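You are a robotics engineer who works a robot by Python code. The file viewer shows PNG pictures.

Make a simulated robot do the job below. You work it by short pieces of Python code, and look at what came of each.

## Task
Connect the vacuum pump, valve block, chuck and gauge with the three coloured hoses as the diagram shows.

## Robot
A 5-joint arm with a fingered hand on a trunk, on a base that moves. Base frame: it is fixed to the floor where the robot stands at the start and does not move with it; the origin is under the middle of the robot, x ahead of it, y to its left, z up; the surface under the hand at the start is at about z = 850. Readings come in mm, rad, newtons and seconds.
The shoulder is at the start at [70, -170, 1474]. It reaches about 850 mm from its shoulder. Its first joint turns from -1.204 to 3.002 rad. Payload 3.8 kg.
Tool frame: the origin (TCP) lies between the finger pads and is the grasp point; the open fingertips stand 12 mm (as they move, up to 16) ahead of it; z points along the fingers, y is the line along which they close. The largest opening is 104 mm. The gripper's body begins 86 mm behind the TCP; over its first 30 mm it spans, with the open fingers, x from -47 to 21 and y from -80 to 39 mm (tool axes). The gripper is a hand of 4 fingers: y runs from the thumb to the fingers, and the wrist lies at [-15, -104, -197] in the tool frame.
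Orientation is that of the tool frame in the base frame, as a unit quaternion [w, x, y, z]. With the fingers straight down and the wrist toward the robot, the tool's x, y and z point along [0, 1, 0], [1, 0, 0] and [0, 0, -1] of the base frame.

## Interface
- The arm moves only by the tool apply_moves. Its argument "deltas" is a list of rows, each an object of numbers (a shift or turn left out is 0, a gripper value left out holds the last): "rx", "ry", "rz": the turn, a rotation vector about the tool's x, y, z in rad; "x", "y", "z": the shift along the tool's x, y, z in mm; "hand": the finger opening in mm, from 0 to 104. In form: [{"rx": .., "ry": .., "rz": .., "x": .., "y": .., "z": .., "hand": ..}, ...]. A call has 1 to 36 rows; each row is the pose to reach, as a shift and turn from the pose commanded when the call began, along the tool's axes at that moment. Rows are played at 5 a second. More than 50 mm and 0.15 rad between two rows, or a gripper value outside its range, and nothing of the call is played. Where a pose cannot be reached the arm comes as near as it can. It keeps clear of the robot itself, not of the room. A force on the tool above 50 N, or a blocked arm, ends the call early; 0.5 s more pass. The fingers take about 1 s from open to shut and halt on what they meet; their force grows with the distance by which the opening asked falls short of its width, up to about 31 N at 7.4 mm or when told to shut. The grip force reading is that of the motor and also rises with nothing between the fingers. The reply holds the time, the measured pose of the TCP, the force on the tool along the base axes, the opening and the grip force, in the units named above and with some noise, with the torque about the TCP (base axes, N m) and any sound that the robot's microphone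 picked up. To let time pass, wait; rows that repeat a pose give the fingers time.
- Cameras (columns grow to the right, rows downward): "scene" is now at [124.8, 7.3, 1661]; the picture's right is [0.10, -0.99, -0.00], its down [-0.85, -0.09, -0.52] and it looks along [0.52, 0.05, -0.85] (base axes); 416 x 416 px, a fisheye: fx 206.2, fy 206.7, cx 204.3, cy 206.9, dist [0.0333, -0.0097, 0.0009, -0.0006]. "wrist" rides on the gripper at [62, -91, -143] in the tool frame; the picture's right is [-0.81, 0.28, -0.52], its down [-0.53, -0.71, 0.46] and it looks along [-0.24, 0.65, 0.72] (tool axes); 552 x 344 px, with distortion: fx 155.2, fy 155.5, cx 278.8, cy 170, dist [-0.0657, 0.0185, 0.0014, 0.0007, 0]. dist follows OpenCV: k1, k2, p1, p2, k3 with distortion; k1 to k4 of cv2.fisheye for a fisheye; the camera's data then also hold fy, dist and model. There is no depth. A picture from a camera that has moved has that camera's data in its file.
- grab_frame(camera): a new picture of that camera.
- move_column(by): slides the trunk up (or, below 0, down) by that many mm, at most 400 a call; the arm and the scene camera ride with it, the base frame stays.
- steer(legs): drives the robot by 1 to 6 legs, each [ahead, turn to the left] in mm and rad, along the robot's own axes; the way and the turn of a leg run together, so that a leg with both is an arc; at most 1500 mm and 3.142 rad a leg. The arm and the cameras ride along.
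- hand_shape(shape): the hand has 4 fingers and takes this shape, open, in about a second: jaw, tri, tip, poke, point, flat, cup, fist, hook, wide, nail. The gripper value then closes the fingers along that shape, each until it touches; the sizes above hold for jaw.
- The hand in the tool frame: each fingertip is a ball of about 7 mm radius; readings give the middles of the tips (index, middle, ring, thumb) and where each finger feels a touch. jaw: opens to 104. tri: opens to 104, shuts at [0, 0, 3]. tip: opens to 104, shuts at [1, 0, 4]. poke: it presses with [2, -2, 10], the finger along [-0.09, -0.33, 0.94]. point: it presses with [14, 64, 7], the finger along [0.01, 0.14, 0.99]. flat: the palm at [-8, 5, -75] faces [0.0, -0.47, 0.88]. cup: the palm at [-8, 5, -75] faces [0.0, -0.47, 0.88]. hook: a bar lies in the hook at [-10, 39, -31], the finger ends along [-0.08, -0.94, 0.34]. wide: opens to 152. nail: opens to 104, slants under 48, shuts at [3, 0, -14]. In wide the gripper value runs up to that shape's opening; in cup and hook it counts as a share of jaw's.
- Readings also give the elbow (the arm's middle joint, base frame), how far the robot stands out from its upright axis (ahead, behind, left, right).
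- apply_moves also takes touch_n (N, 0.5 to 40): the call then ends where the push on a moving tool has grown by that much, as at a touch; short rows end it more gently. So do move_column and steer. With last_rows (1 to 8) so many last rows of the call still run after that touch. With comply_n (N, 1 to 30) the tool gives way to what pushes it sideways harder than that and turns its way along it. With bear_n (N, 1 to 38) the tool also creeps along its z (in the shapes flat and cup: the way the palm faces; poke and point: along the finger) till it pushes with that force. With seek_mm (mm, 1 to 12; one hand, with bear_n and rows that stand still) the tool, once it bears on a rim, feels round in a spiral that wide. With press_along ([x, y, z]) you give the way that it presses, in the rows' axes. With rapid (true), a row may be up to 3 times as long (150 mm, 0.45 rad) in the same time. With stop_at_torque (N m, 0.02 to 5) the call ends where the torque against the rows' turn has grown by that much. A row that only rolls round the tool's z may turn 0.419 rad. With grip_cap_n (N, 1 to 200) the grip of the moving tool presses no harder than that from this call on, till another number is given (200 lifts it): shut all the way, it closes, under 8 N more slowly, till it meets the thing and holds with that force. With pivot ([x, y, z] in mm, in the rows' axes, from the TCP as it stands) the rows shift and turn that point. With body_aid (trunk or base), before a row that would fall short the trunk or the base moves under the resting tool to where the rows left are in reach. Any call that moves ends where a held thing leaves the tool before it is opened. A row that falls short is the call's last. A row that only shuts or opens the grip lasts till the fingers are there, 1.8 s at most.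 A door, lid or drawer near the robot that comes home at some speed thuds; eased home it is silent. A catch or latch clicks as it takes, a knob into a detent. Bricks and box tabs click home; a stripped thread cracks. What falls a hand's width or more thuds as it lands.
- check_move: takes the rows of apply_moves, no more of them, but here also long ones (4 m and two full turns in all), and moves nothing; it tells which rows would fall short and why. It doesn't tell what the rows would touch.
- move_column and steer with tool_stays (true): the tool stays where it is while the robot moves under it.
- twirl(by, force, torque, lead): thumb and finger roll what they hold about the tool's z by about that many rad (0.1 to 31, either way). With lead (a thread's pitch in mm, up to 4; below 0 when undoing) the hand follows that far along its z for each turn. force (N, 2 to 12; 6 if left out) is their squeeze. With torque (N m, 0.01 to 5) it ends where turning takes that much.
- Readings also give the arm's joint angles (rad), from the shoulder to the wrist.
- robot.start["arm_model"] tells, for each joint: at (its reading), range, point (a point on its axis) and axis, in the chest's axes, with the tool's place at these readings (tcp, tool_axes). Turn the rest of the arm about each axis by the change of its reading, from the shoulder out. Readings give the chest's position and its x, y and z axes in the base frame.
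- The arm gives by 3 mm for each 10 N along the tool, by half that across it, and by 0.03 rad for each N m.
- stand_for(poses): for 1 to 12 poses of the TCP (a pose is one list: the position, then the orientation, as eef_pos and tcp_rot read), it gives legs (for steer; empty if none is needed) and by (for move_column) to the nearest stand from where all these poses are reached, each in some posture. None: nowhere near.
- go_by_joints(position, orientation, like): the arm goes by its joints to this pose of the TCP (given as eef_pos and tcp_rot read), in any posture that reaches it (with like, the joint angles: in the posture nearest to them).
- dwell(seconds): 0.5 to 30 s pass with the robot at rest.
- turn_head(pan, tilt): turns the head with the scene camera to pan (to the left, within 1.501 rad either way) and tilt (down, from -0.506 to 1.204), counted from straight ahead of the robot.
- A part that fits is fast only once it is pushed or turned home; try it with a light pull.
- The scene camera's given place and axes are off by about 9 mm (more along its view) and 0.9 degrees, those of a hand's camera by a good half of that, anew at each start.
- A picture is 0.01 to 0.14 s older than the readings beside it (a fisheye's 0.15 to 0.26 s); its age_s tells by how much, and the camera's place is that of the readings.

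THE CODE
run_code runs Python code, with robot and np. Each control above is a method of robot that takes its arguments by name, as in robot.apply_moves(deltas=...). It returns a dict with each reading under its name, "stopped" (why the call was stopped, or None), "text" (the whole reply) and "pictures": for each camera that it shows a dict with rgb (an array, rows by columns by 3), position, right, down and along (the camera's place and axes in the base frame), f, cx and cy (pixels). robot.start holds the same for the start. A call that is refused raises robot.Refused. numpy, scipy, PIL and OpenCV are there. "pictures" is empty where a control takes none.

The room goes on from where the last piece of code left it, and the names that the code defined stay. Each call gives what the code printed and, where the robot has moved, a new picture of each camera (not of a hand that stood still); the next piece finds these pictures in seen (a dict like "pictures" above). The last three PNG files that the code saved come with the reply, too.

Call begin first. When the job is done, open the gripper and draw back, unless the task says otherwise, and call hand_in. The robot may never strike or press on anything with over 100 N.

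Request:
begin()

```text
The code runs in /workdir/runs/start0.
time_s: 0.0
eef_pos: [505.1, -310.7, 1152.5]
tcp_rot: [0.0, 0.707, 0.707, 0.0]
ft_force: [-0.6, 0.1, 0.2]
moment: [0.01, -0.01, 0.02]
gripper_width: 103.8
grip_force: 0.1
shape: jaw
fingertips: [[5.8, 57.4, 3.0], [-11.4, 59.1, 4.2], [-27.7, 59.9, -0.3], [-0.2, -59.5, 2.5]]
joint angles: [-0.923, 2.454, 0.0, 2.016, 0.0, -0.443, 2.452]
elbow: [295.7, -384.2, 1608.9]
trunk travel left (down, up): [-927.0, 13.0]
robot x, y, heading: [-2.0, 0.1, -0.001]
stands out: [581.0, 272.0, 309.0, 460.0]
chest position: [0.5, -0.5, 1474.2]
chest axes: [[1.0, 0.0, -0.0001], [0.0, 1.0, 0.0002], [0.0001, -0.0002, 1.0]]
head pan, tilt: [0.101, 1.021]
at 0 s; pictures: scene, wrist
```

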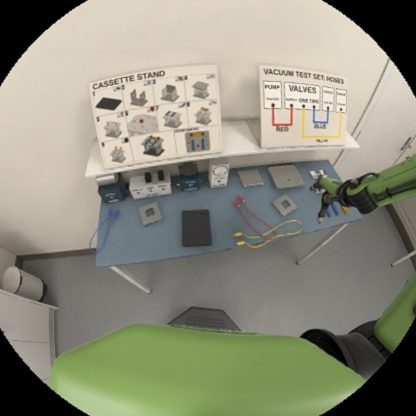

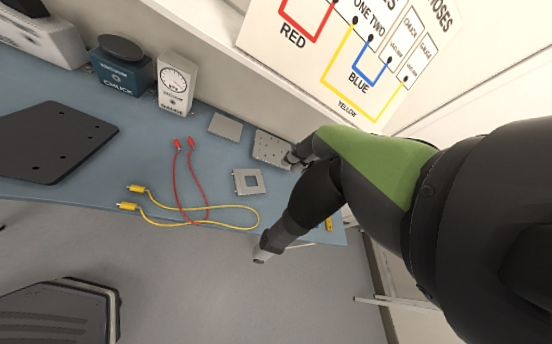

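```python
import cv2, json
from PIL import Image
print({k:(v if k!='pictures' else None) for k,v in robot.start.items()})
p=robot.start['pictures']
for k in p:
    print(k,{a:b for a,b in p[k].items() if a!='rgb'})
def up(pic,name,box=None,s=3):
    im=pic['rgb'] if isinstance(pic,dict) else pic
    if box: im=im[box[1]:box[3],box[0]:box[2]]
    Image.fromarray(im).resize((int(im.shape[1]*s),int(im.shape[0]*s)),Image.BICUBIC).save(name)
up(p['scene'],'a.png',(70,50,380,290),4)
up(p['wrist'],'b.png',None,2.5)
```

```text
{'stopped': None, 'text': 'time_s: 0.0\neef_pos: [505.1, -310.7, 1152.5]\ntcp_rot: [0.0, 0.707, 0.707, 0.0]\nft_force: [-0.6, 0.1, 0.2]\nmoment: [0.01, -0.01, 0.02]\ngripper_width: 103.8\ngrip_force: 0.1\nshape: jaw\nfingertips: [[5.8, 57.4, 3.0], [-11.4, 59.1, 4.2], [-27.7, 59.9, -0.3], [-0.2, -59.5, 2.5]]\njoint angles: [-0.923, 2.454, 0.0, 2.016, 0.0, -0.443, 2.452]\nelbow: [295.7, -384.2, 1608.9]\ntrunk travel left (down, up): [-927.0, 13.0]\nrobot x, y, heading: [-2.0, 0.1, -0.001]\nstands out: [581.0, 272.0, 309.0, 460.0]\nchest position: [0.5, -0.5, 1474.2]\nchest axes: [[1.0, 0.0, -0.0001], [0.0, 1.0, 0.0002], [0.0001, -0.0002, 1.0]]\nhead pan, tilt: [0.101, 1.021]', 'time_s': 0.0, 'eef_pos': [505.1, -310.7, 1152.5], 'tcp_rot': [0.0, 0.707, 0.707, 0.0], 'ft_force': [-0.6, 0.1, 0.2], 'moment': [0.01, -0.01, 0.02], 'gripper_width': 103.8, 'grip_force': 0.1, 'shape': 'jaw', 'fingertips': [[5.8, 57.4, 3.0], [-11.4, 59.1, 4.2], [-27.7, 59.9, -0.3], [-0.2, -59.5, 2.5]], 'joint angles': [-0.923, 2.454, 0.0, 2.016, 0.0, -0.443, 2.452], 'elbow': [295.7, -384.2, 1608.9], 'trunk travel left (down, up)': [-927.0, 13.0], 'robot x, y, heading': [-2.0, 0.1, -0.001], 'stands out': [581.0, 272.0, 309.0, 460.0], 'chest position': [0.5, -0.5, 1474.2], 'chest axes':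 [[1.0, 0.0, -0.0001], [0.0, 1.0, 0.0002], [0.0001, -0.0002, 1.0]], 'head pan, tilt': [0.101, 1.021], 'pictures': None, 'arm_model': {'at': [-0.92345, 2.45341, 0.0, 2.01551, 0.0, -0.44366, 2.45306], 'range': [[-1.15192, 2.96706], [-0.40143, 2.56563], [0.0, 0.0], [0.03491, 2.51327], [0.0, 0.0], [-2.00713, 2.00713], [-3.00197, 3.00197]], 'point': [[69.9, -100.1, 0.1], [69.9, -169.3, 0.1], [132.7, -233.9, 47.6], [297.0, -384.9, 134.7], [346.5, -377.1, 53.5], [400.4, -324.5, -124.0], [433.5, -324.4, -167.8]], 'axis': [[0.0, -1.0, 0.0002], [-0.6032, 0.0002, 0.7976], [0.0, 0.0, 0.0], [0.5066, 0.7725, 0.3829], [0.0, 0.0, 0.0], [0.5066, 0.7725, 0.3829], [0.6025, 0.0005, -0.7981]], 'slides': [False, False, False, False, False, False, False], 'tcp': [505.0, -309.4, -321.1], 'tool_axes': [[-0.0007, 1.0, 0.0001], [1.0, 0.0007, 0.0009], [0.0009, 0.0001, -1.0]]}}
scene {'position': array([ 124.8,    7.3, 1661. ]), 'right': array([ 1.010e-01, -9.949e-01, -2.000e-04]), 'down': array([-0.8482, -0.086 , -0.5227]), 'along': array([ 0.52  ,  0.053 , -0.8525]), 'f': 206.2, 'cx': 204.3, 'cy': 206.9, 'fy': 206.7, 'dist': array([ 0.0333, -0.0097,  0.0009, -0.0006]), 'model': 'fisheye', 'age_s': 0.244}
wrist {'position': array([ 412.6, -249.7, 1296.8]), 'right': array([ 0.2746, -0.8101,  0.5181]), 'down': array([-0.7138, -0.5327, -0.4547]), 'along': array([ 0.6443, -0.2449, -0.7245]), 'f': 155.2, 'cx': 278.8, 'cy': 170.0, 'fy': 155.5, 'dist': array([-0.0657,  0.0185,  0.0014,  0.0007,  0.    ]), 'model': 'radial', 'age_s': 0.047}
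at 0 s; pictures: a.png, b.png
```

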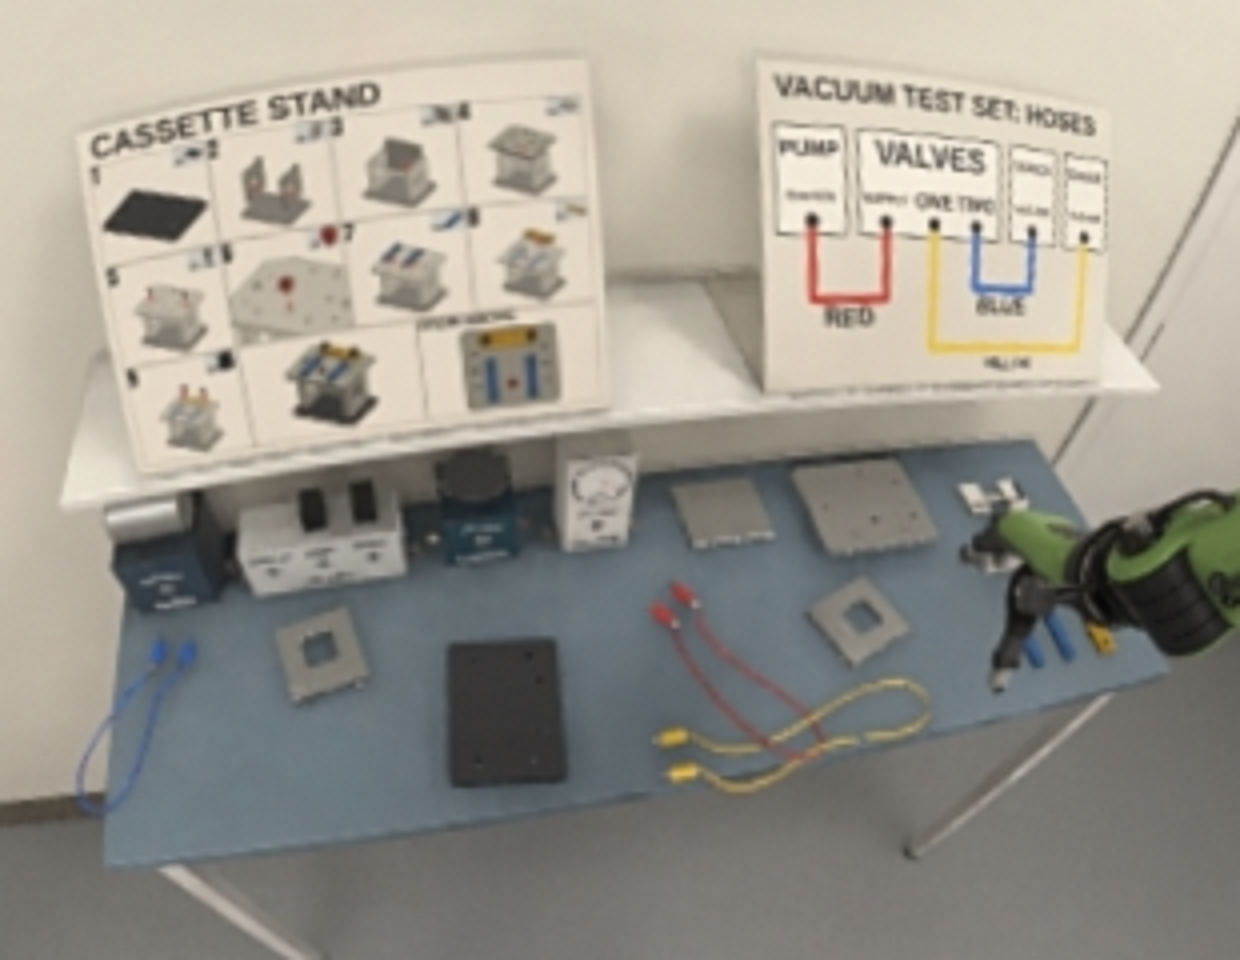

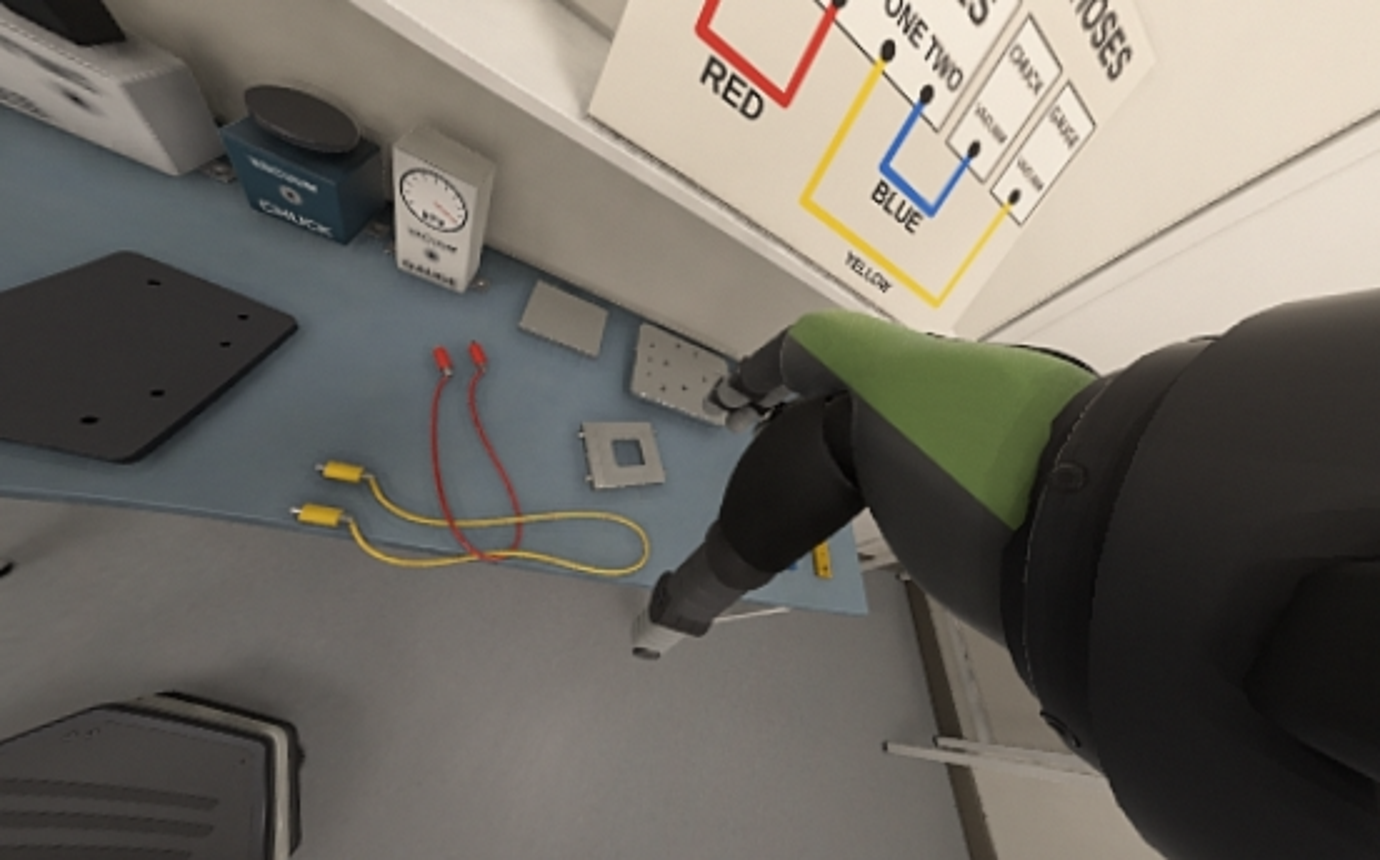

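```python
from scipy.spatial.transform import Rotation as Ro
np.set_printoptions(precision=2,suppress=True,linewidth=160)
def Kof(p): return np.array([[p['f'],0,p['cx']],[0,p.get('fy',p['f']),p['cy']],[0,0,1.]])
def Rc(p):
    M=np.array([p['right'],p['down'],p['along']]).T
    u,s,vt=np.linalg.svd(M); return u@vt
def ray(p,uv):
    uv=np.array(uv,float).reshape(-1,1,2)
    if p['model']=='fisheye': n=cv2.fisheye.undistortPoints(uv,Kof(p),np.array(p['dist']))
    else: n=cv2.undistortPointsIter(uv,Kof(p),np.array(p['dist']),None,None,(3,100,1e-9))
    n=n.reshape(-1,2); d=np.c_[n,np.ones(len(n))]@Rc(p).T
    d/=np.linalg.norm(d,axis=1)[:,None]
    return d[0] if len(d)==1 else d
def proj(p,P):
    P=np.array(P,float).reshape(-1,3); c=(P-p['position'])@Rc(p)
    K=Kof(p); D=p['dist']
    if p['model']=='fisheye':
        r=np.hypot(c[:,0],c[:,1])+1e-9; th=np.arctan2(r,c[:,2])
        td=th*(1+D[0]*th**2+D[1]*th**4+D[2]*th**6+D[3]*th**8)
        x=c[:,0]/r*td; y=c[:,1]/r*td
    else:
        z=np.maximum(c[:,2],1e-6); a=c[:,0]/z; b=c[:,1]/z; r2=a*a+b*b
        k=1+D[0]*r2+D[1]*r2**2+D[4]*r2**3
        x=a*k+2*D[2]*a*b+D[3]*(r2+2*a*a); y=b*k+D[2]*(r2+2*b*b)+2*D[3]*a*b
        x=np.where(c[:,2]>1,x,1e3)
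    o=np.c_[K[0,0]*x+K[0,2],K[1,1]*y+K[1,2]]
    return o[0] if len(o)==1 else o
def onz(p,uv,z):
    d=ray(p,uv); o=p['position']
    if d.ndim==1: return o+d*(z-o[2])/d[2]
    return o+d*((z-o[2])/d[:,2])[:,None]
def tri(obs):
    A=np.zeros((3,3));b=np.zeros(3)
    for p,uv in obs:
        d=ray(p,uv);M=np.eye(3)-np.outer(d,d);A+=M;b+=M@p['position']
    X=np.linalg.solve(A,b)
    return X,[np.round(proj(p,X)-np.array(uv),1) for p,uv in obs]
def topview(p,name,xr,yr,z=850,s=1.0,grid=50):
    # up = +x, left = +y
    H=int((xr[1]-xr[0])*s);W=int((yr[1]-yr[0])*s)
    X=xr[1]-(np.arange(H)+.5)/s;Y=yr[1]-(np.arange(W)+.5)/s
    XX,YY=np.meshgrid(X,Y,indexing='ij')
    uv=proj(p,np.c_[XX.ravel(),YY.ravel(),np.full(XX.size,z)]).astype(np.float32).reshape(H,W,2)
    im=cv2.remap(p['rgb'],uv[...,0],uv[...,1],cv2.INTER_CUBIC)
    if grid:
        for x in range(int(np.ceil(xr[0]/grid))*grid,int(xr[1]),grid):
            r=int((xr[1]-x)*s); cv2.putText(im,str(x),(0,r),0,.4,(255,255,0),1)
            for y in range(int(np.ceil(yr[0]/grid))*grid,int(yr[1]),grid):
                c=int((yr[1]-y)*s); cv2.drawMarker(im,(c,r),(0,255,0),0,5,1)
        for y in range(int(np.ceil(yr[0]/grid))*grid,int(yr[1]),grid):
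            c=int((yr[1]-y)*s); cv2.putText(im,str(y),(c-12,12),0,.4,(255,255,0),1)
    if name: Image.fromarray(im).save(name)
    return im
topview(p['scene'],'a.png',(250,950),(-800,700),850,1.0,100)
topview(p['wrist'],'b.png',(250,950),(-800,700),850,1.0,100)
S0=p
s=lambda u,v:(70+u/4-.375,50+v/4-.375)
w=lambda u,v:(u/2.5-.3,v/2.5-.3)
for n,a,b in [('gaugeport',s(597,525),w(431,254)),('chuckport',s(481,540),w(290,193)),('redA',s(662,615),w(441,359)),('redB',s(683,595),w(477,353)),('yelA',s(672,738),w(343,472)),('yelB',s(684,773),w(319,515)),('diag corner',s(765,390),w(588,117)),('diag corner2',s(1100,382),w(955,330))]:
    print(n,tri([(p['scene'],a),(p['wrist'],b)]))
```

```text
code2:44: RuntimeWarning: overflow encountered in cast
  uv=proj(p,np.c_[XX.ravel(),YY.ravel(),np.full(XX.size,z)]).astype(np.float32).reshape(H,W,2)
gaugeport (array([739.2 ,   0.06, 912.32]), [array([ 0.3, -1.7]), array([-1.8,  2.1])])
chuckport (array([708.93, 133.47, 905.33]), [array([ 0.2, -1.7]), array([-1.9,  2.4])])
redA (array([650.31, -81.37, 872.01]), [array([-0. , -2.1]), array([-1.7,  3. ])])
redB (array([ 677.19, -105.34,  878.39]), [array([ 0.1, -2.2]), array([-1.9,  3. ])])
yelA (array([503.63, -94.82, 858.13]), [array([-0.8, -2.3]), array([-1.2,  4.5])])
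yelB (array([ 464.23, -107.76,  858.23]), [array([-1. , -2.3]), array([-1. ,  5.1])])
diag corner (array([ 696.68, -140.71, 1171.81]), [array([ 0.4, -0.5]), array([-1.2,  0.6])])
diag corner2 (array([ 733.65, -471.6 , 1217.56]), [array([-2.5, -0.7]), array([4.3, 3. ])])
at 0 s; pictures: a.png, b.png
```

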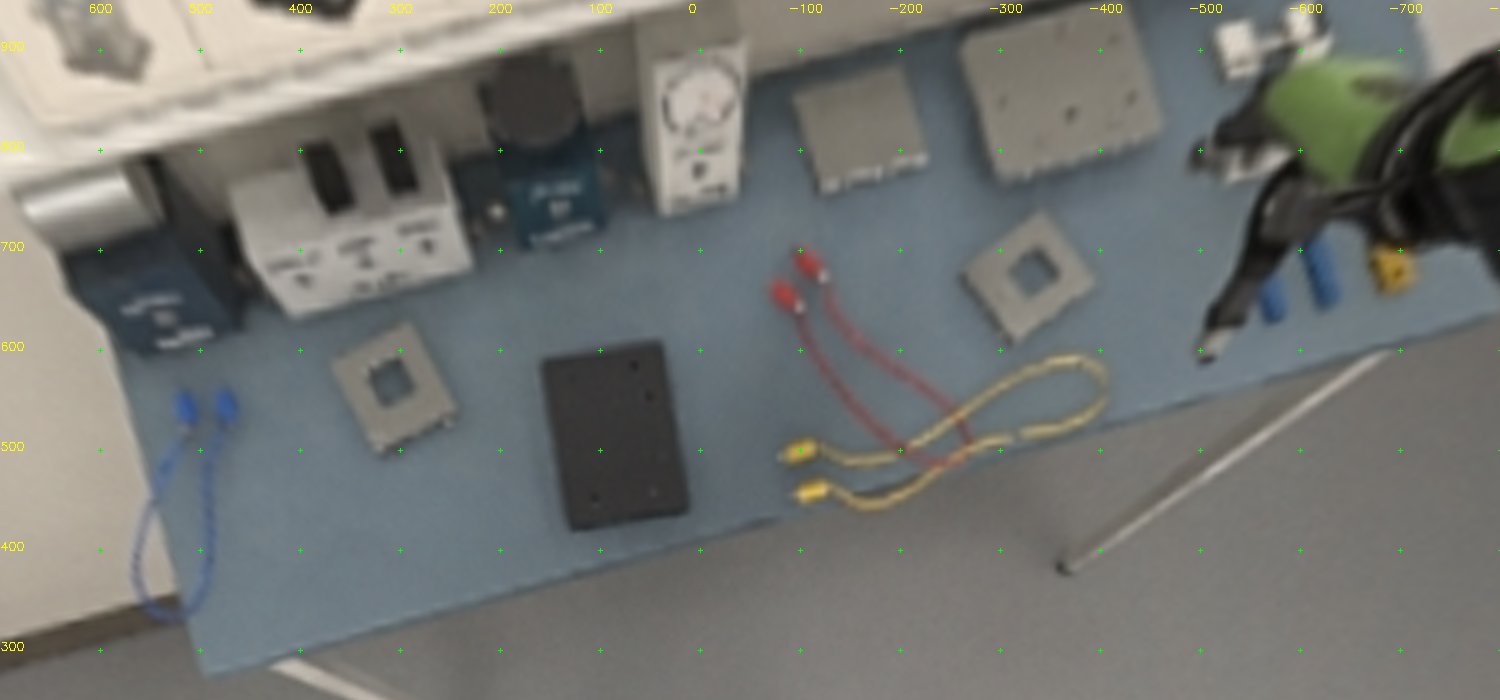

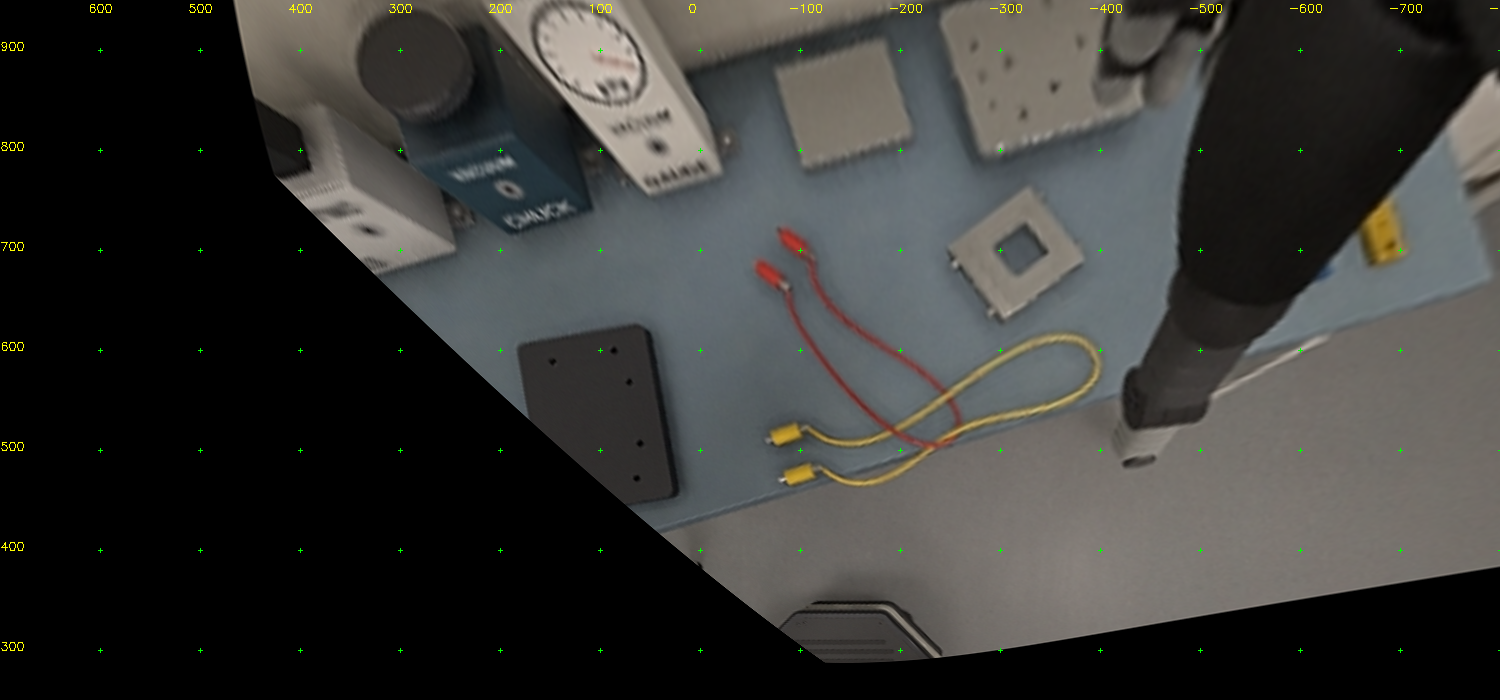

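```python
AM=robot.start['arm_model']
JI=[0,1,3,5,6]
Q0=np.array(AM['at'])[JI]; AX=np.array(AM['axis'])[JI]; AX/=np.linalg.norm(AX,axis=1)[:,None]; PT=np.array(AM['point'])[JI]
LIM=np.array(AM['range'])[JI]
T0=np.eye(4); M=np.array(AM['tool_axes']).T; u_,s_,vt_=np.linalg.svd(M); T0[:3,:3]=u_@vt_; T0[:3,3]=AM['tcp']
def rod(a,t):
    K=np.array([[0,-a[2],a[1]],[a[2],0,-a[0]],[-a[1],a[0],0]]); return np.eye(3)+np.sin(t)*K+(1-np.cos(t))*K@K
def fk(q,base=(0,0,0,1474.2),full=False):
    T=np.eye(4); T[:3,:3]=rod([0,0,1],base[2]); T[:3,3]=[base[0],base[1],base[3]]
    pts=[]
    for i in range(5):
        pts.append(T[:3,:3]@PT[i]+T[:3,3])
        R=rod(AX[i],q[i]-Q0[i]); E=np.eye(4);E[:3,:3]=R;E[:3,3]=PT[i]-R@PT[i]; T=T@E
    T=T@T0
    return (T,np.array(pts)) if full else T
for q in [Q0,[0,0,0.035,0,0],[0,0,1.57,0,0],[0,0,1.57,-0.8,0],[0.5,0.5,1.57,0,0]]:
    T,pts=fk(q,full=True); print(q);print(T[:3]);print(pts)
ims=[]
for pan,tilt in [(1.2,0.9),(-1.2,0.9),(0.27,0.75)]:
    r=robot.turn_head(pan=pan,tilt=tilt)
    g=robot.grab_frame(camera='scene'); ims.append(g['pictures']['scene'])
print(r['text']); print(g.keys())
up(np.hstack([i['rgb'] for i in ims]),'a.png',None,1.4)
```

```text
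[-0.92  2.45  2.02 -0.44  2.45]
[[  -0.     1.     0.   505. ]
 [   1.     0.     0.  -309.4]
 [   0.     0.    -1.  1153.1]]
[[  69.9 -100.1 1474.3]
 [  69.9 -169.3 1474.3]
 [ 297.  -384.9 1608.9]
 [ 400.4 -324.5 1350.2]
 [ 433.5 -324.4 1306.4]]
[0, 0, 0.035, 0, 0]
[[   0.      0.82   -0.57   52.5 ]
 [   1.     -0.     -0.   -154.66]
 [  -0.     -0.57   -0.82  628.92]]
[[  69.9  -100.1  1474.3 ]
 [  69.91 -169.3  1474.31]
 [  99.64 -169.41 1134.76]
 [  79.99 -169.46  850.37]
 [  81.95 -169.55  795.5 ]]
[0, 0, 1.57, 0, 0]
[[   0.      0.6     0.8   603.46]
 [   1.      0.     -0.   -154.56]
 [  -0.      0.8    -0.6  1069.55]]
[[  69.9  -100.1  1474.3 ]
 [  69.91 -169.3  1474.31]
 [  99.64 -169.41 1134.76]
 [ 383.14 -169.41 1104.95]
 [ 438.04 -169.49 1104.94]]
[0, 0, 1.57, -0.8, 0]
[[   0.      0.99    0.12  511.25]
 [   1.      0.     -0.   -154.6 ]
 [  -0.      0.12   -0.99  922.24]]
[[  69.9  -100.1  1474.3 ]
 [  69.91 -169.3  1474.31]
 [  99.64 -169.41 1134.76]
 [ 383.14 -169.41 1104.95]
 [ 421.39 -169.49 1065.56]]
[0.5, 0.5, 1.57, 0, 0]
[[   0.23    0.19    0.95  711.84]
 [   0.88    0.38   -0.29 -350.4 ]
 [  -0.42    0.9    -0.08 1412.18]]
[[  69.9  -100.1  1474.3 ]
 [  69.91 -169.3  1474.31]
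 [ 238.84 -332.18 1227.11]
 [ 500.18 -346.46 1340.07]
 [ 548.35 -346.53 1366.41]]
time_s: 6.3
eef_pos: [505.1, -310.7, 1152.5]
tcp_rot: [0.0, 0.707, 0.707, 0.0]
ft_force: [-0.6, 0.8, -0.6]
moment: [0.0, 0.01, 0.0]
gripper_width: 103.8
grip_force: 0.1
shape: jaw
fingertips: [[5.8, 57.4, 3.0], [-11.4, 59.1, 4.2], [-27.7, 59.9, -0.3], [-0.2, -59.5, 2.5]]
joint angles: [-0.923, 2.454, 0.0, 2.016, 0.0, -0.443, 2.452]
elbow: [295.7, -384.2, 1608.9]
trunk travel left (down, up): [-927.0, 13.0]
robot x, y, heading: [-2.0, 0.1, -0.001]
stands out: [581.0, 272.0, 309.0, 460.0]
chest position: [0.5, -0.6, 1474.2]
chest axes: [[1.0, 0.0, -0.0001], [0.0, 1.0, 0.0002], [0.0001, -0.0002, 1.0]]
head pan, tilt: [0.269, 0.75]
dict_keys(['stopped', 'text', 'taken', 'pictures'])
at 6 s; pictures: scene, wrist, a.png
```

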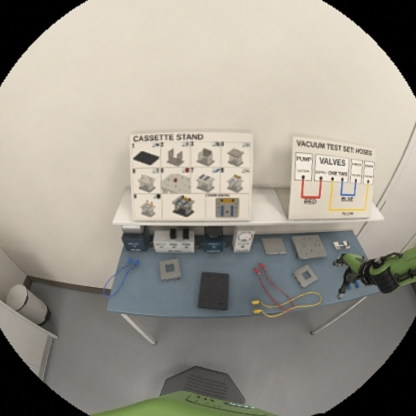

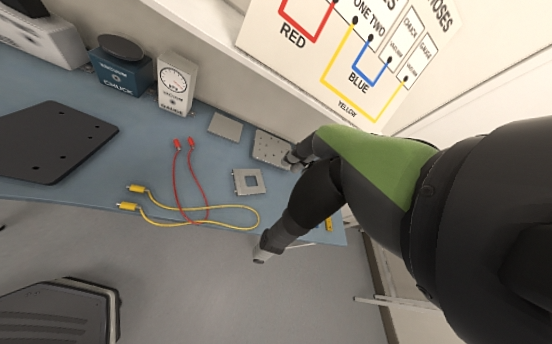

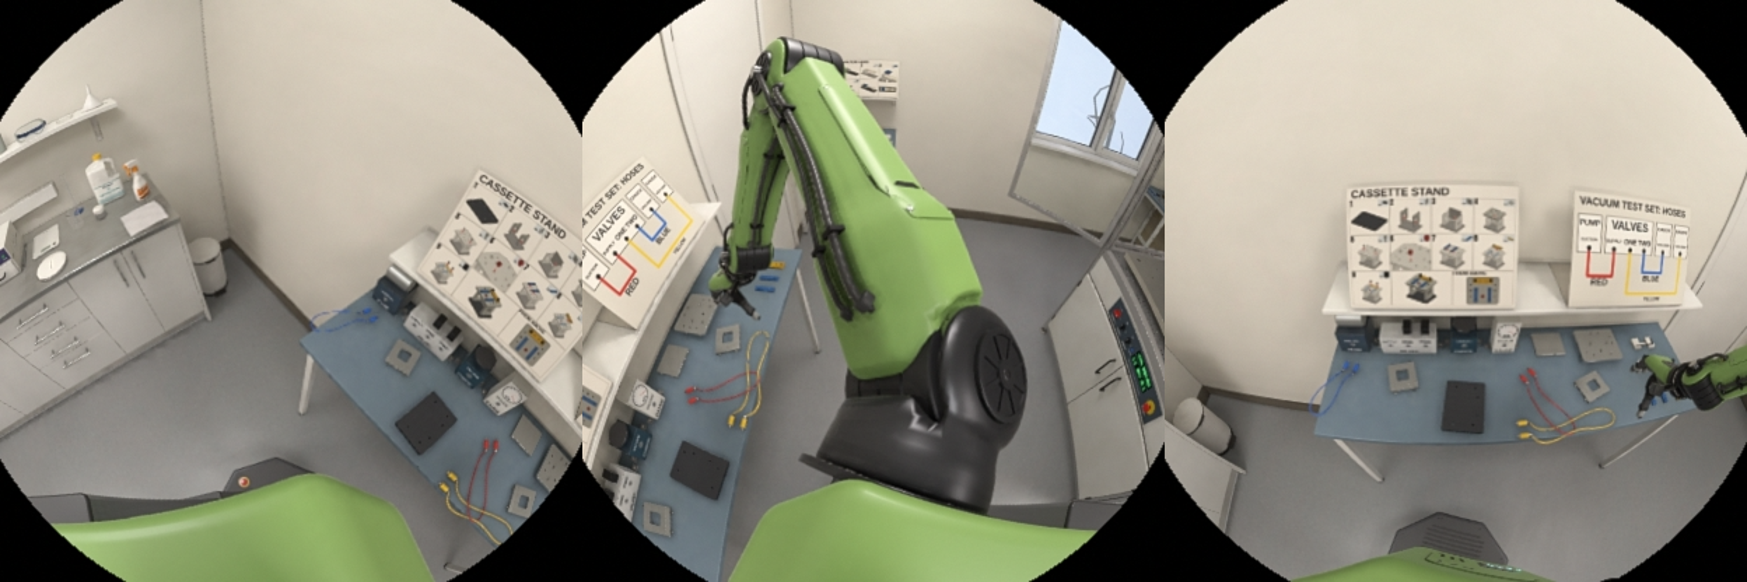

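```python
import warnings; warnings.filterwarnings('ignore')
a=topview(ims[0],'a.png',(-1500,1500),(-500,2300),0,0.35,200)
b=topview(ims[1],'b.png',(-1500,1500),(-2300,500),0,0.35,200)
c=topview(ims[2],'c.png',(-300,1500),(-1500,1500),0,0.45,200)
```

```text
at 6 s; pictures: a.png, b.png, c.png
```

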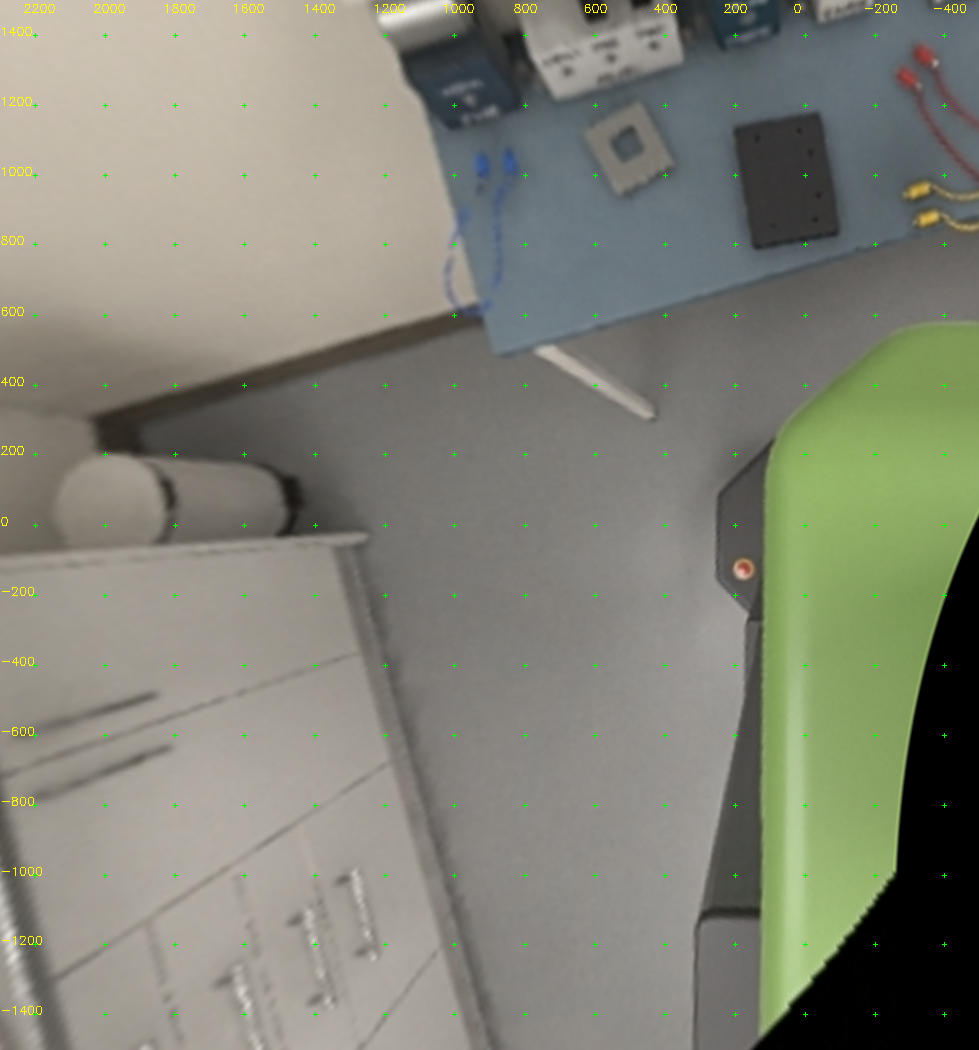

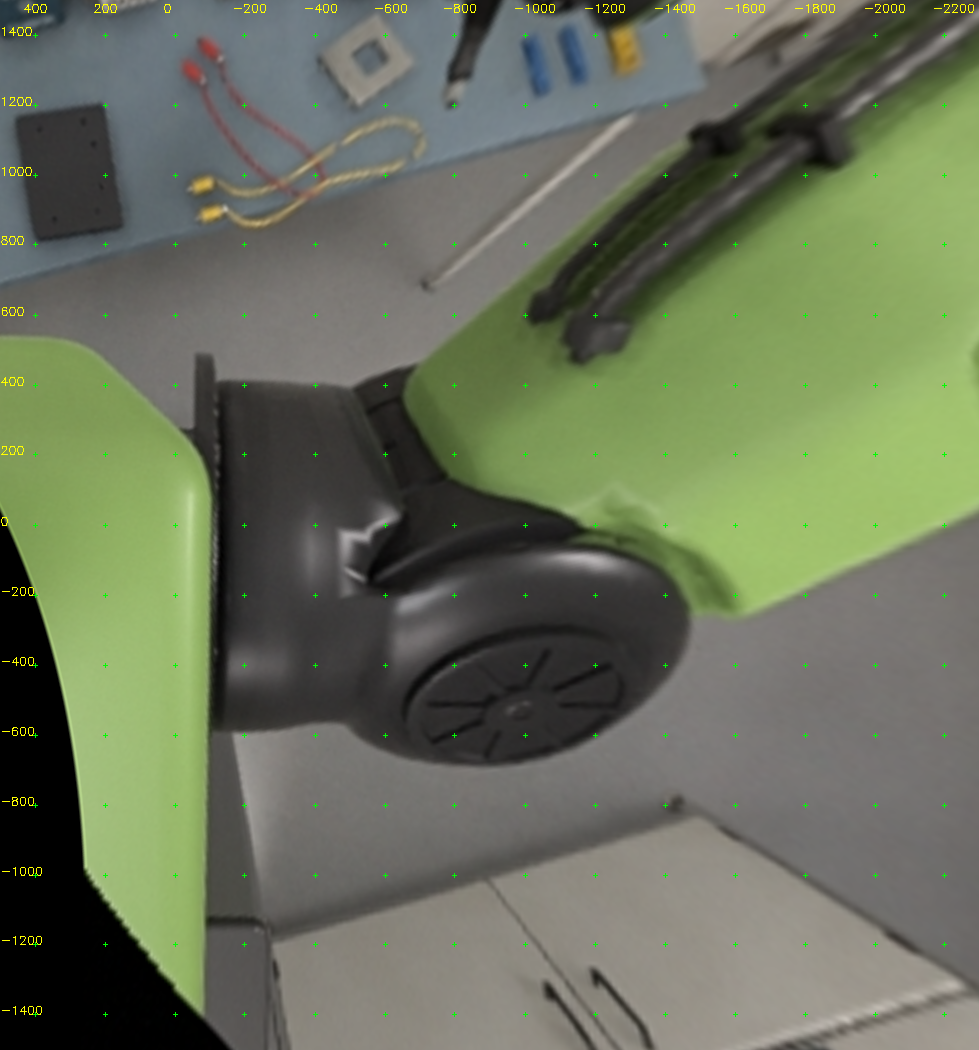

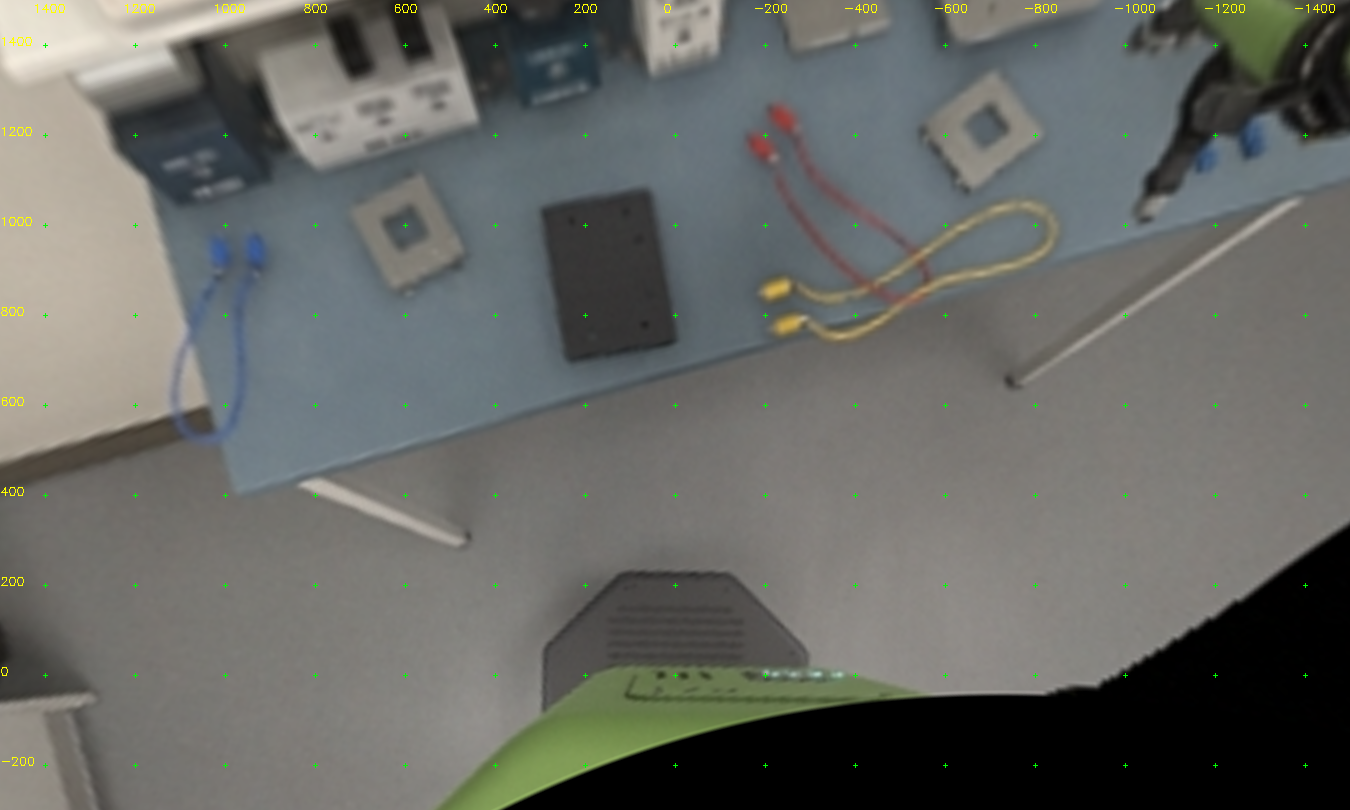

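```python
from scipy.optimize import least_squares
PHI=np.radians(15.5)
RT=rod([0,0,1],PHI)   # table -> base
def t2b(P): return np.array(P,float)@RT.T
def b2t(P): return np.array(P,float)@RT
ST={}
LOG=[]
def note(r):
    global ST
    ST=r; LOG.append({k:v for k,v in r.items() if k!='pictures'}); return r
def curT(r=None):
    r=r or ST; T=np.eye(4); w_,x,y,z=r['tcp_rot']; T[:3,:3]=Ro.from_quat([x,y,z,w_]).as_matrix(); T[:3,3]=r['eef_pos']; return T
def curq(r=None): return np.array((r or ST)['joint angles'])[JI]
def curbase(r=None):
    r=r or ST; c=r['chest position']; ax=r['chest axes'][0]; return np.array([c[0],c[1],np.arctan2(ax[1],ax[0]),c[2]])
def quat(R): x,y,z,w_=Ro.from_matrix(R).as_quat(); return [float(w_),float(x),float(y),float(z)]
def q7(q): return [float(q[0]),float(q[1]),0.,float(q[2]),0.,float(q[3]),float(q[4])]
def show(r=None):
    r=r or ST; b=curbase(r)
    print('t',r['time_s'],'stop:',r['stopped'],'| tcp(t)',b2t(r['eef_pos']),'F(t)',b2t(r['ft_force']),'M',b2t(r['moment']),'w',r['gripper_width'],'gf',r['grip_force'],'| q',curq(r),'base(t)',b2t([b[0],b[1],0])[:2],'hd %.1f z %.1f'%(np.degrees(b[2]-PHI),b[3]))
note(r)
note(robot.steer(legs=[[-350,0]])); show()
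qn=np.array([0.1,0.2,2.0,-0.7,0.0])
Tn=fk(qn,curbase()); print(Tn, b2t(Tn[:3,3]))
try:
    note(robot.go_by_joints(position=Tn[:3,3].tolist(),orientation=quat(Tn[:3,:3]),like=q7(qn))); print(ST['text'])
except robot.Refused as e: print('refused',e)
```

```text
t 9.0 stop: None | tcp(t) [  73.82 -343.   1153.2 ] F(t) [-0.97 -0.14 -0.1 ] M [-0.01 -0.01  0.01] w 103.8 gf 0.2 | q [-0.92  2.45  2.02 -0.44  2.45] base(t) [-331.33   91.37] hd -15.5 z 1474.2
[[   0.02    0.73    0.68  260.11]
 [   0.98    0.12   -0.16 -223.22]
 [  -0.2     0.67   -0.71 1188.71]
 [   0.      0.      0.      1.  ]] [ 191.   -284.62 1188.71]
refused it found no way there; nothing moved
at 9 s; pictures: scene, wrist
```

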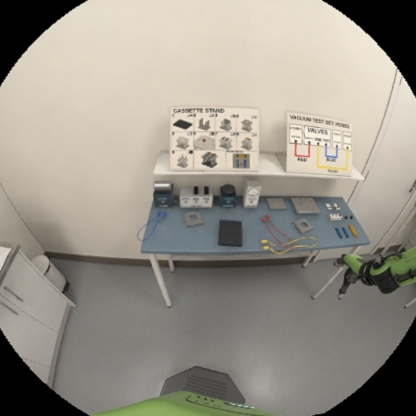

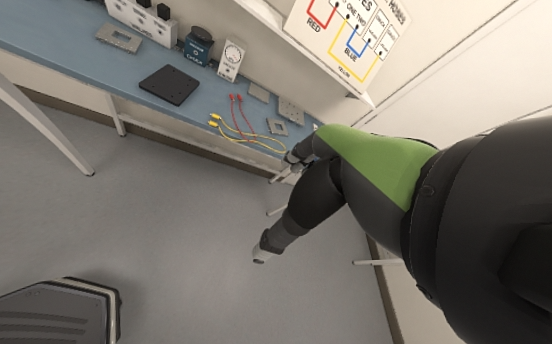

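```python
S1={k:v for k,v in seen.items()}
def rel(Tc,T):
    D=np.linalg.inv(Tc)@T; rv=Ro.from_matrix(D[:3,:3]).as_rotvec()
    return dict(x=float(D[0,3]),y=float(D[1,3]),z=float(D[2,3]),rx=float(rv[0]),ry=float(rv[1]),rz=float(rv[2]))
def dist(A,B): return np.linalg.norm(A[:3,3]-B[:3,3]), np.linalg.norm(Ro.from_matrix(A[:3,:3].T@B[:3,:3]).as_rotvec())
def jpath(qa,qb,base,mm=35,rad=0.11):
    n=1
    while True:
        qs=[qa+(qb-qa)*k/n for k in range(n+1)]; Ts=[fk(q,base) for q in qs]
        if all(dist(Ts[i],Ts[i+1])[0]<=mm and dist(Ts[i],Ts[i+1])[1]<=rad for i in range(n)): return qs[1:],Ts[1:]
        n+=1
print(fk(curq(),curbase())[:3,3],ST['eef_pos'])
qs,Ts=jpath(curq(),qn,curbase())
print(len(Ts))
for q,T in list(zip(qs,Ts))[::3]: print(q,b2t(T[:3,3]))
c=robot.check_move(deltas=[rel(curT(),T) for T in Ts[:36]]); print(c['text'])
```

```text
[ 161.2  -309.58 1153.25] [162.8, -310.8, 1153.2]
22
[-0.88  2.35  2.02 -0.45  2.34] [  70.26 -362.39 1163.92]
[-0.74  2.04  2.01 -0.49  2.01] [  57.   -413.86 1184.68]
[-0.6   1.74  2.01 -0.52  1.67] [  42.81 -445.49 1188.2 ]
[-0.46  1.43  2.01 -0.56  1.34] [  37.89 -455.18 1178.02]
[-0.32  1.12  2.01 -0.59  1.  ] [  49.88 -442.39 1162.05]
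[-0.18  0.81  2.   -0.63  0.67] [  81.91 -408.   1151.12]
[-0.04  0.51  2.   -0.66  0.33] [ 131.58 -354.27 1156.76]
[ 0.1  0.2  2.  -0.7  0. ] [ 191.   -284.62 1188.71]
every row is in reach
fingertips at the last pose, as now bent (base frame): [[305.0, -210.0, 1224.0], [306.0, -226.0, 1228.0], [303.0, -243.0, 1234.0], [219.0, -230.0, 1148.0]]
at 9 s; pictures: scene, wrist
```

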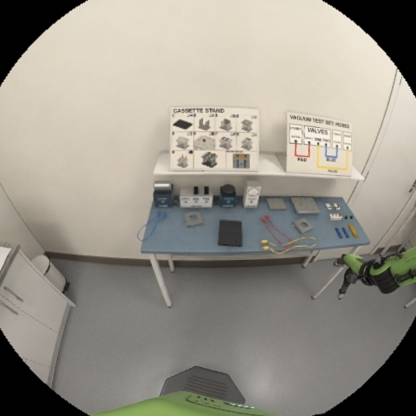

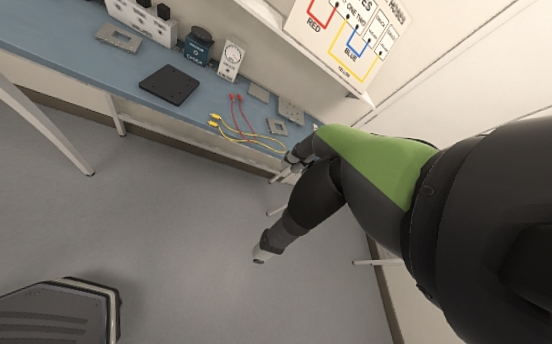

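```python
def play(Ts,hand=None,**kw):
    r=None
    for i in range(0,len(Ts),36):
        Tc=curT(); rows=[rel(Tc,T) for T in Ts[i:i+36]]
        if hand is not None:
            for w_ in rows: w_['hand']=float(hand)
        r=note(robot.apply_moves(deltas=rows,**kw))
        if r['stopped']: break
    return r
play(Ts); print(ST['text']); print(fk(curq(),curbase())[:3,3],dist(curT(),Ts[-1]))
```

```text
time_s: 13.9
eef_pos: [261.3, -220.6, 1189.7]
tcp_rot: [0.327, 0.634, 0.674, 0.191]
ft_force: [-0.4, 0.7, 0.1]
moment: [0.0, 0.01, 0.0]
gripper_width: 103.8
grip_force: 0.0
shape: jaw
fingertips: [[5.8, 57.4, 3.0], [-11.4, 59.1, 4.2], [-27.7, 59.9, -0.3], [-0.2, -59.5, 2.5]]
joint angles: [0.099, 0.195, 0.0, 2.009, 0.0, -0.707, -0.005]
elbow: [-211.5, -239.1, 1145.9]
joints allow a turn about the tool's z of: [0.0, 0.0]
trunk travel left (down, up): [-927.0, 13.0]
robot x, y, heading: [-342.4, -0.6, -0.001]
stands out: [658.0, 272.0, 309.0, 309.0]
chest position: [-342.3, 0.3, 1471.8]
chest axes: [[1.0, 0.0, -0.0001], [0.0, 1.0, -0.0005], [0.0001, 0.0005, 1.0]]
head pan, tilt: [0.269, 0.75]
[ 260.34 -220.31 1188.18] (np.float64(3.0437055268758972), np.float64(0.002026750362634505))
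at 14 s; pictures: scene, wrist
```

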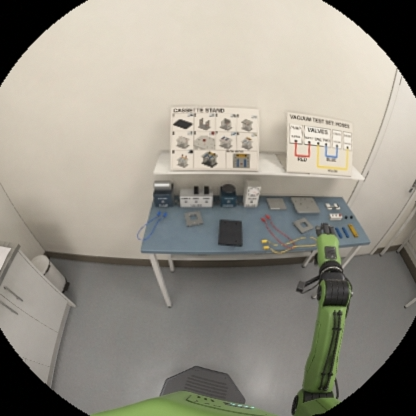

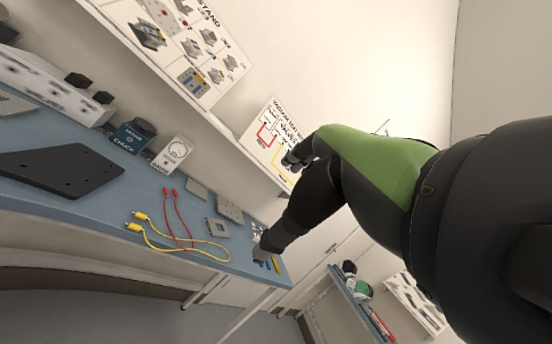

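```python
def grab(c): return robot.grab_frame(camera=c)['pictures'][c]
def hand(w_,**kw): return note(robot.apply_moves(deltas=[{'hand':float(w_)}],**kw))
note(robot.turn_head(pan=-0.35,tilt=0.8))
A=[];B=[]
for sh in ['jaw','tri','tip']:
    note(robot.hand_shape(shape=sh)); 
    hand(45); print(sh,ST['gripper_width'],ST['fingertips'])
    hand(18); print(sh,ST['gripper_width'],ST['fingertips'])
    a=grab('wrist'); b=grab('scene'); A.append(a['rgb'][90:290,180:420]); 
    uv=proj(b,ST['eef_pos']).astype(int); B.append(b['rgb'][uv[1]-30:uv[1]+90,uv[0]-60:uv[0]+60])
up(np.hstack(A),'a.png',None,2.4); up(np.hstack(B),'b.png',None,4)
up(S1['scene'],'c.png',(130,95,380,270),5)
```

```text
jaw 45.1 [[6.1, 29.9, 3.9], [-11.6, 28.9, 3.4], [-27.0, 30.0, -0.4], [-0.2, -30.9, 2.4]]
jaw 16.0 [[6.2, 13.5, 4.5], [-10.3, 14.8, 3.9], [-26.9, 15.4, 0.5], [0.4, -12.2, 2.4]]
tri 42.1 [[7.9, 28.5, 4.2], [-9.0, 29.4, 4.0], [-25.1, -7.0, -56.0], [0.1, -29.6, 2.6]]
tri 16.8 [[9.1, 14.4, 4.0], [-8.9, 12.9, 2.9], [-25.7, -7.2, -56.9], [0.9, -10.9, 1.9]]
tip 41.1 [[0.6, 27.6, 3.5], [-7.8, -4.6, -46.7], [-24.9, -6.6, -54.4], [0.1, -29.2, 3.2]]
tip 16.3 [[0.4, 14.5, 3.8], [-9.2, -4.1, -46.5], [-25.2, -6.8, -56.2], [-0.2, -16.9, 3.0]]
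at 27 s; pictures: scene, wrist, a.png, b.png, c.png
```

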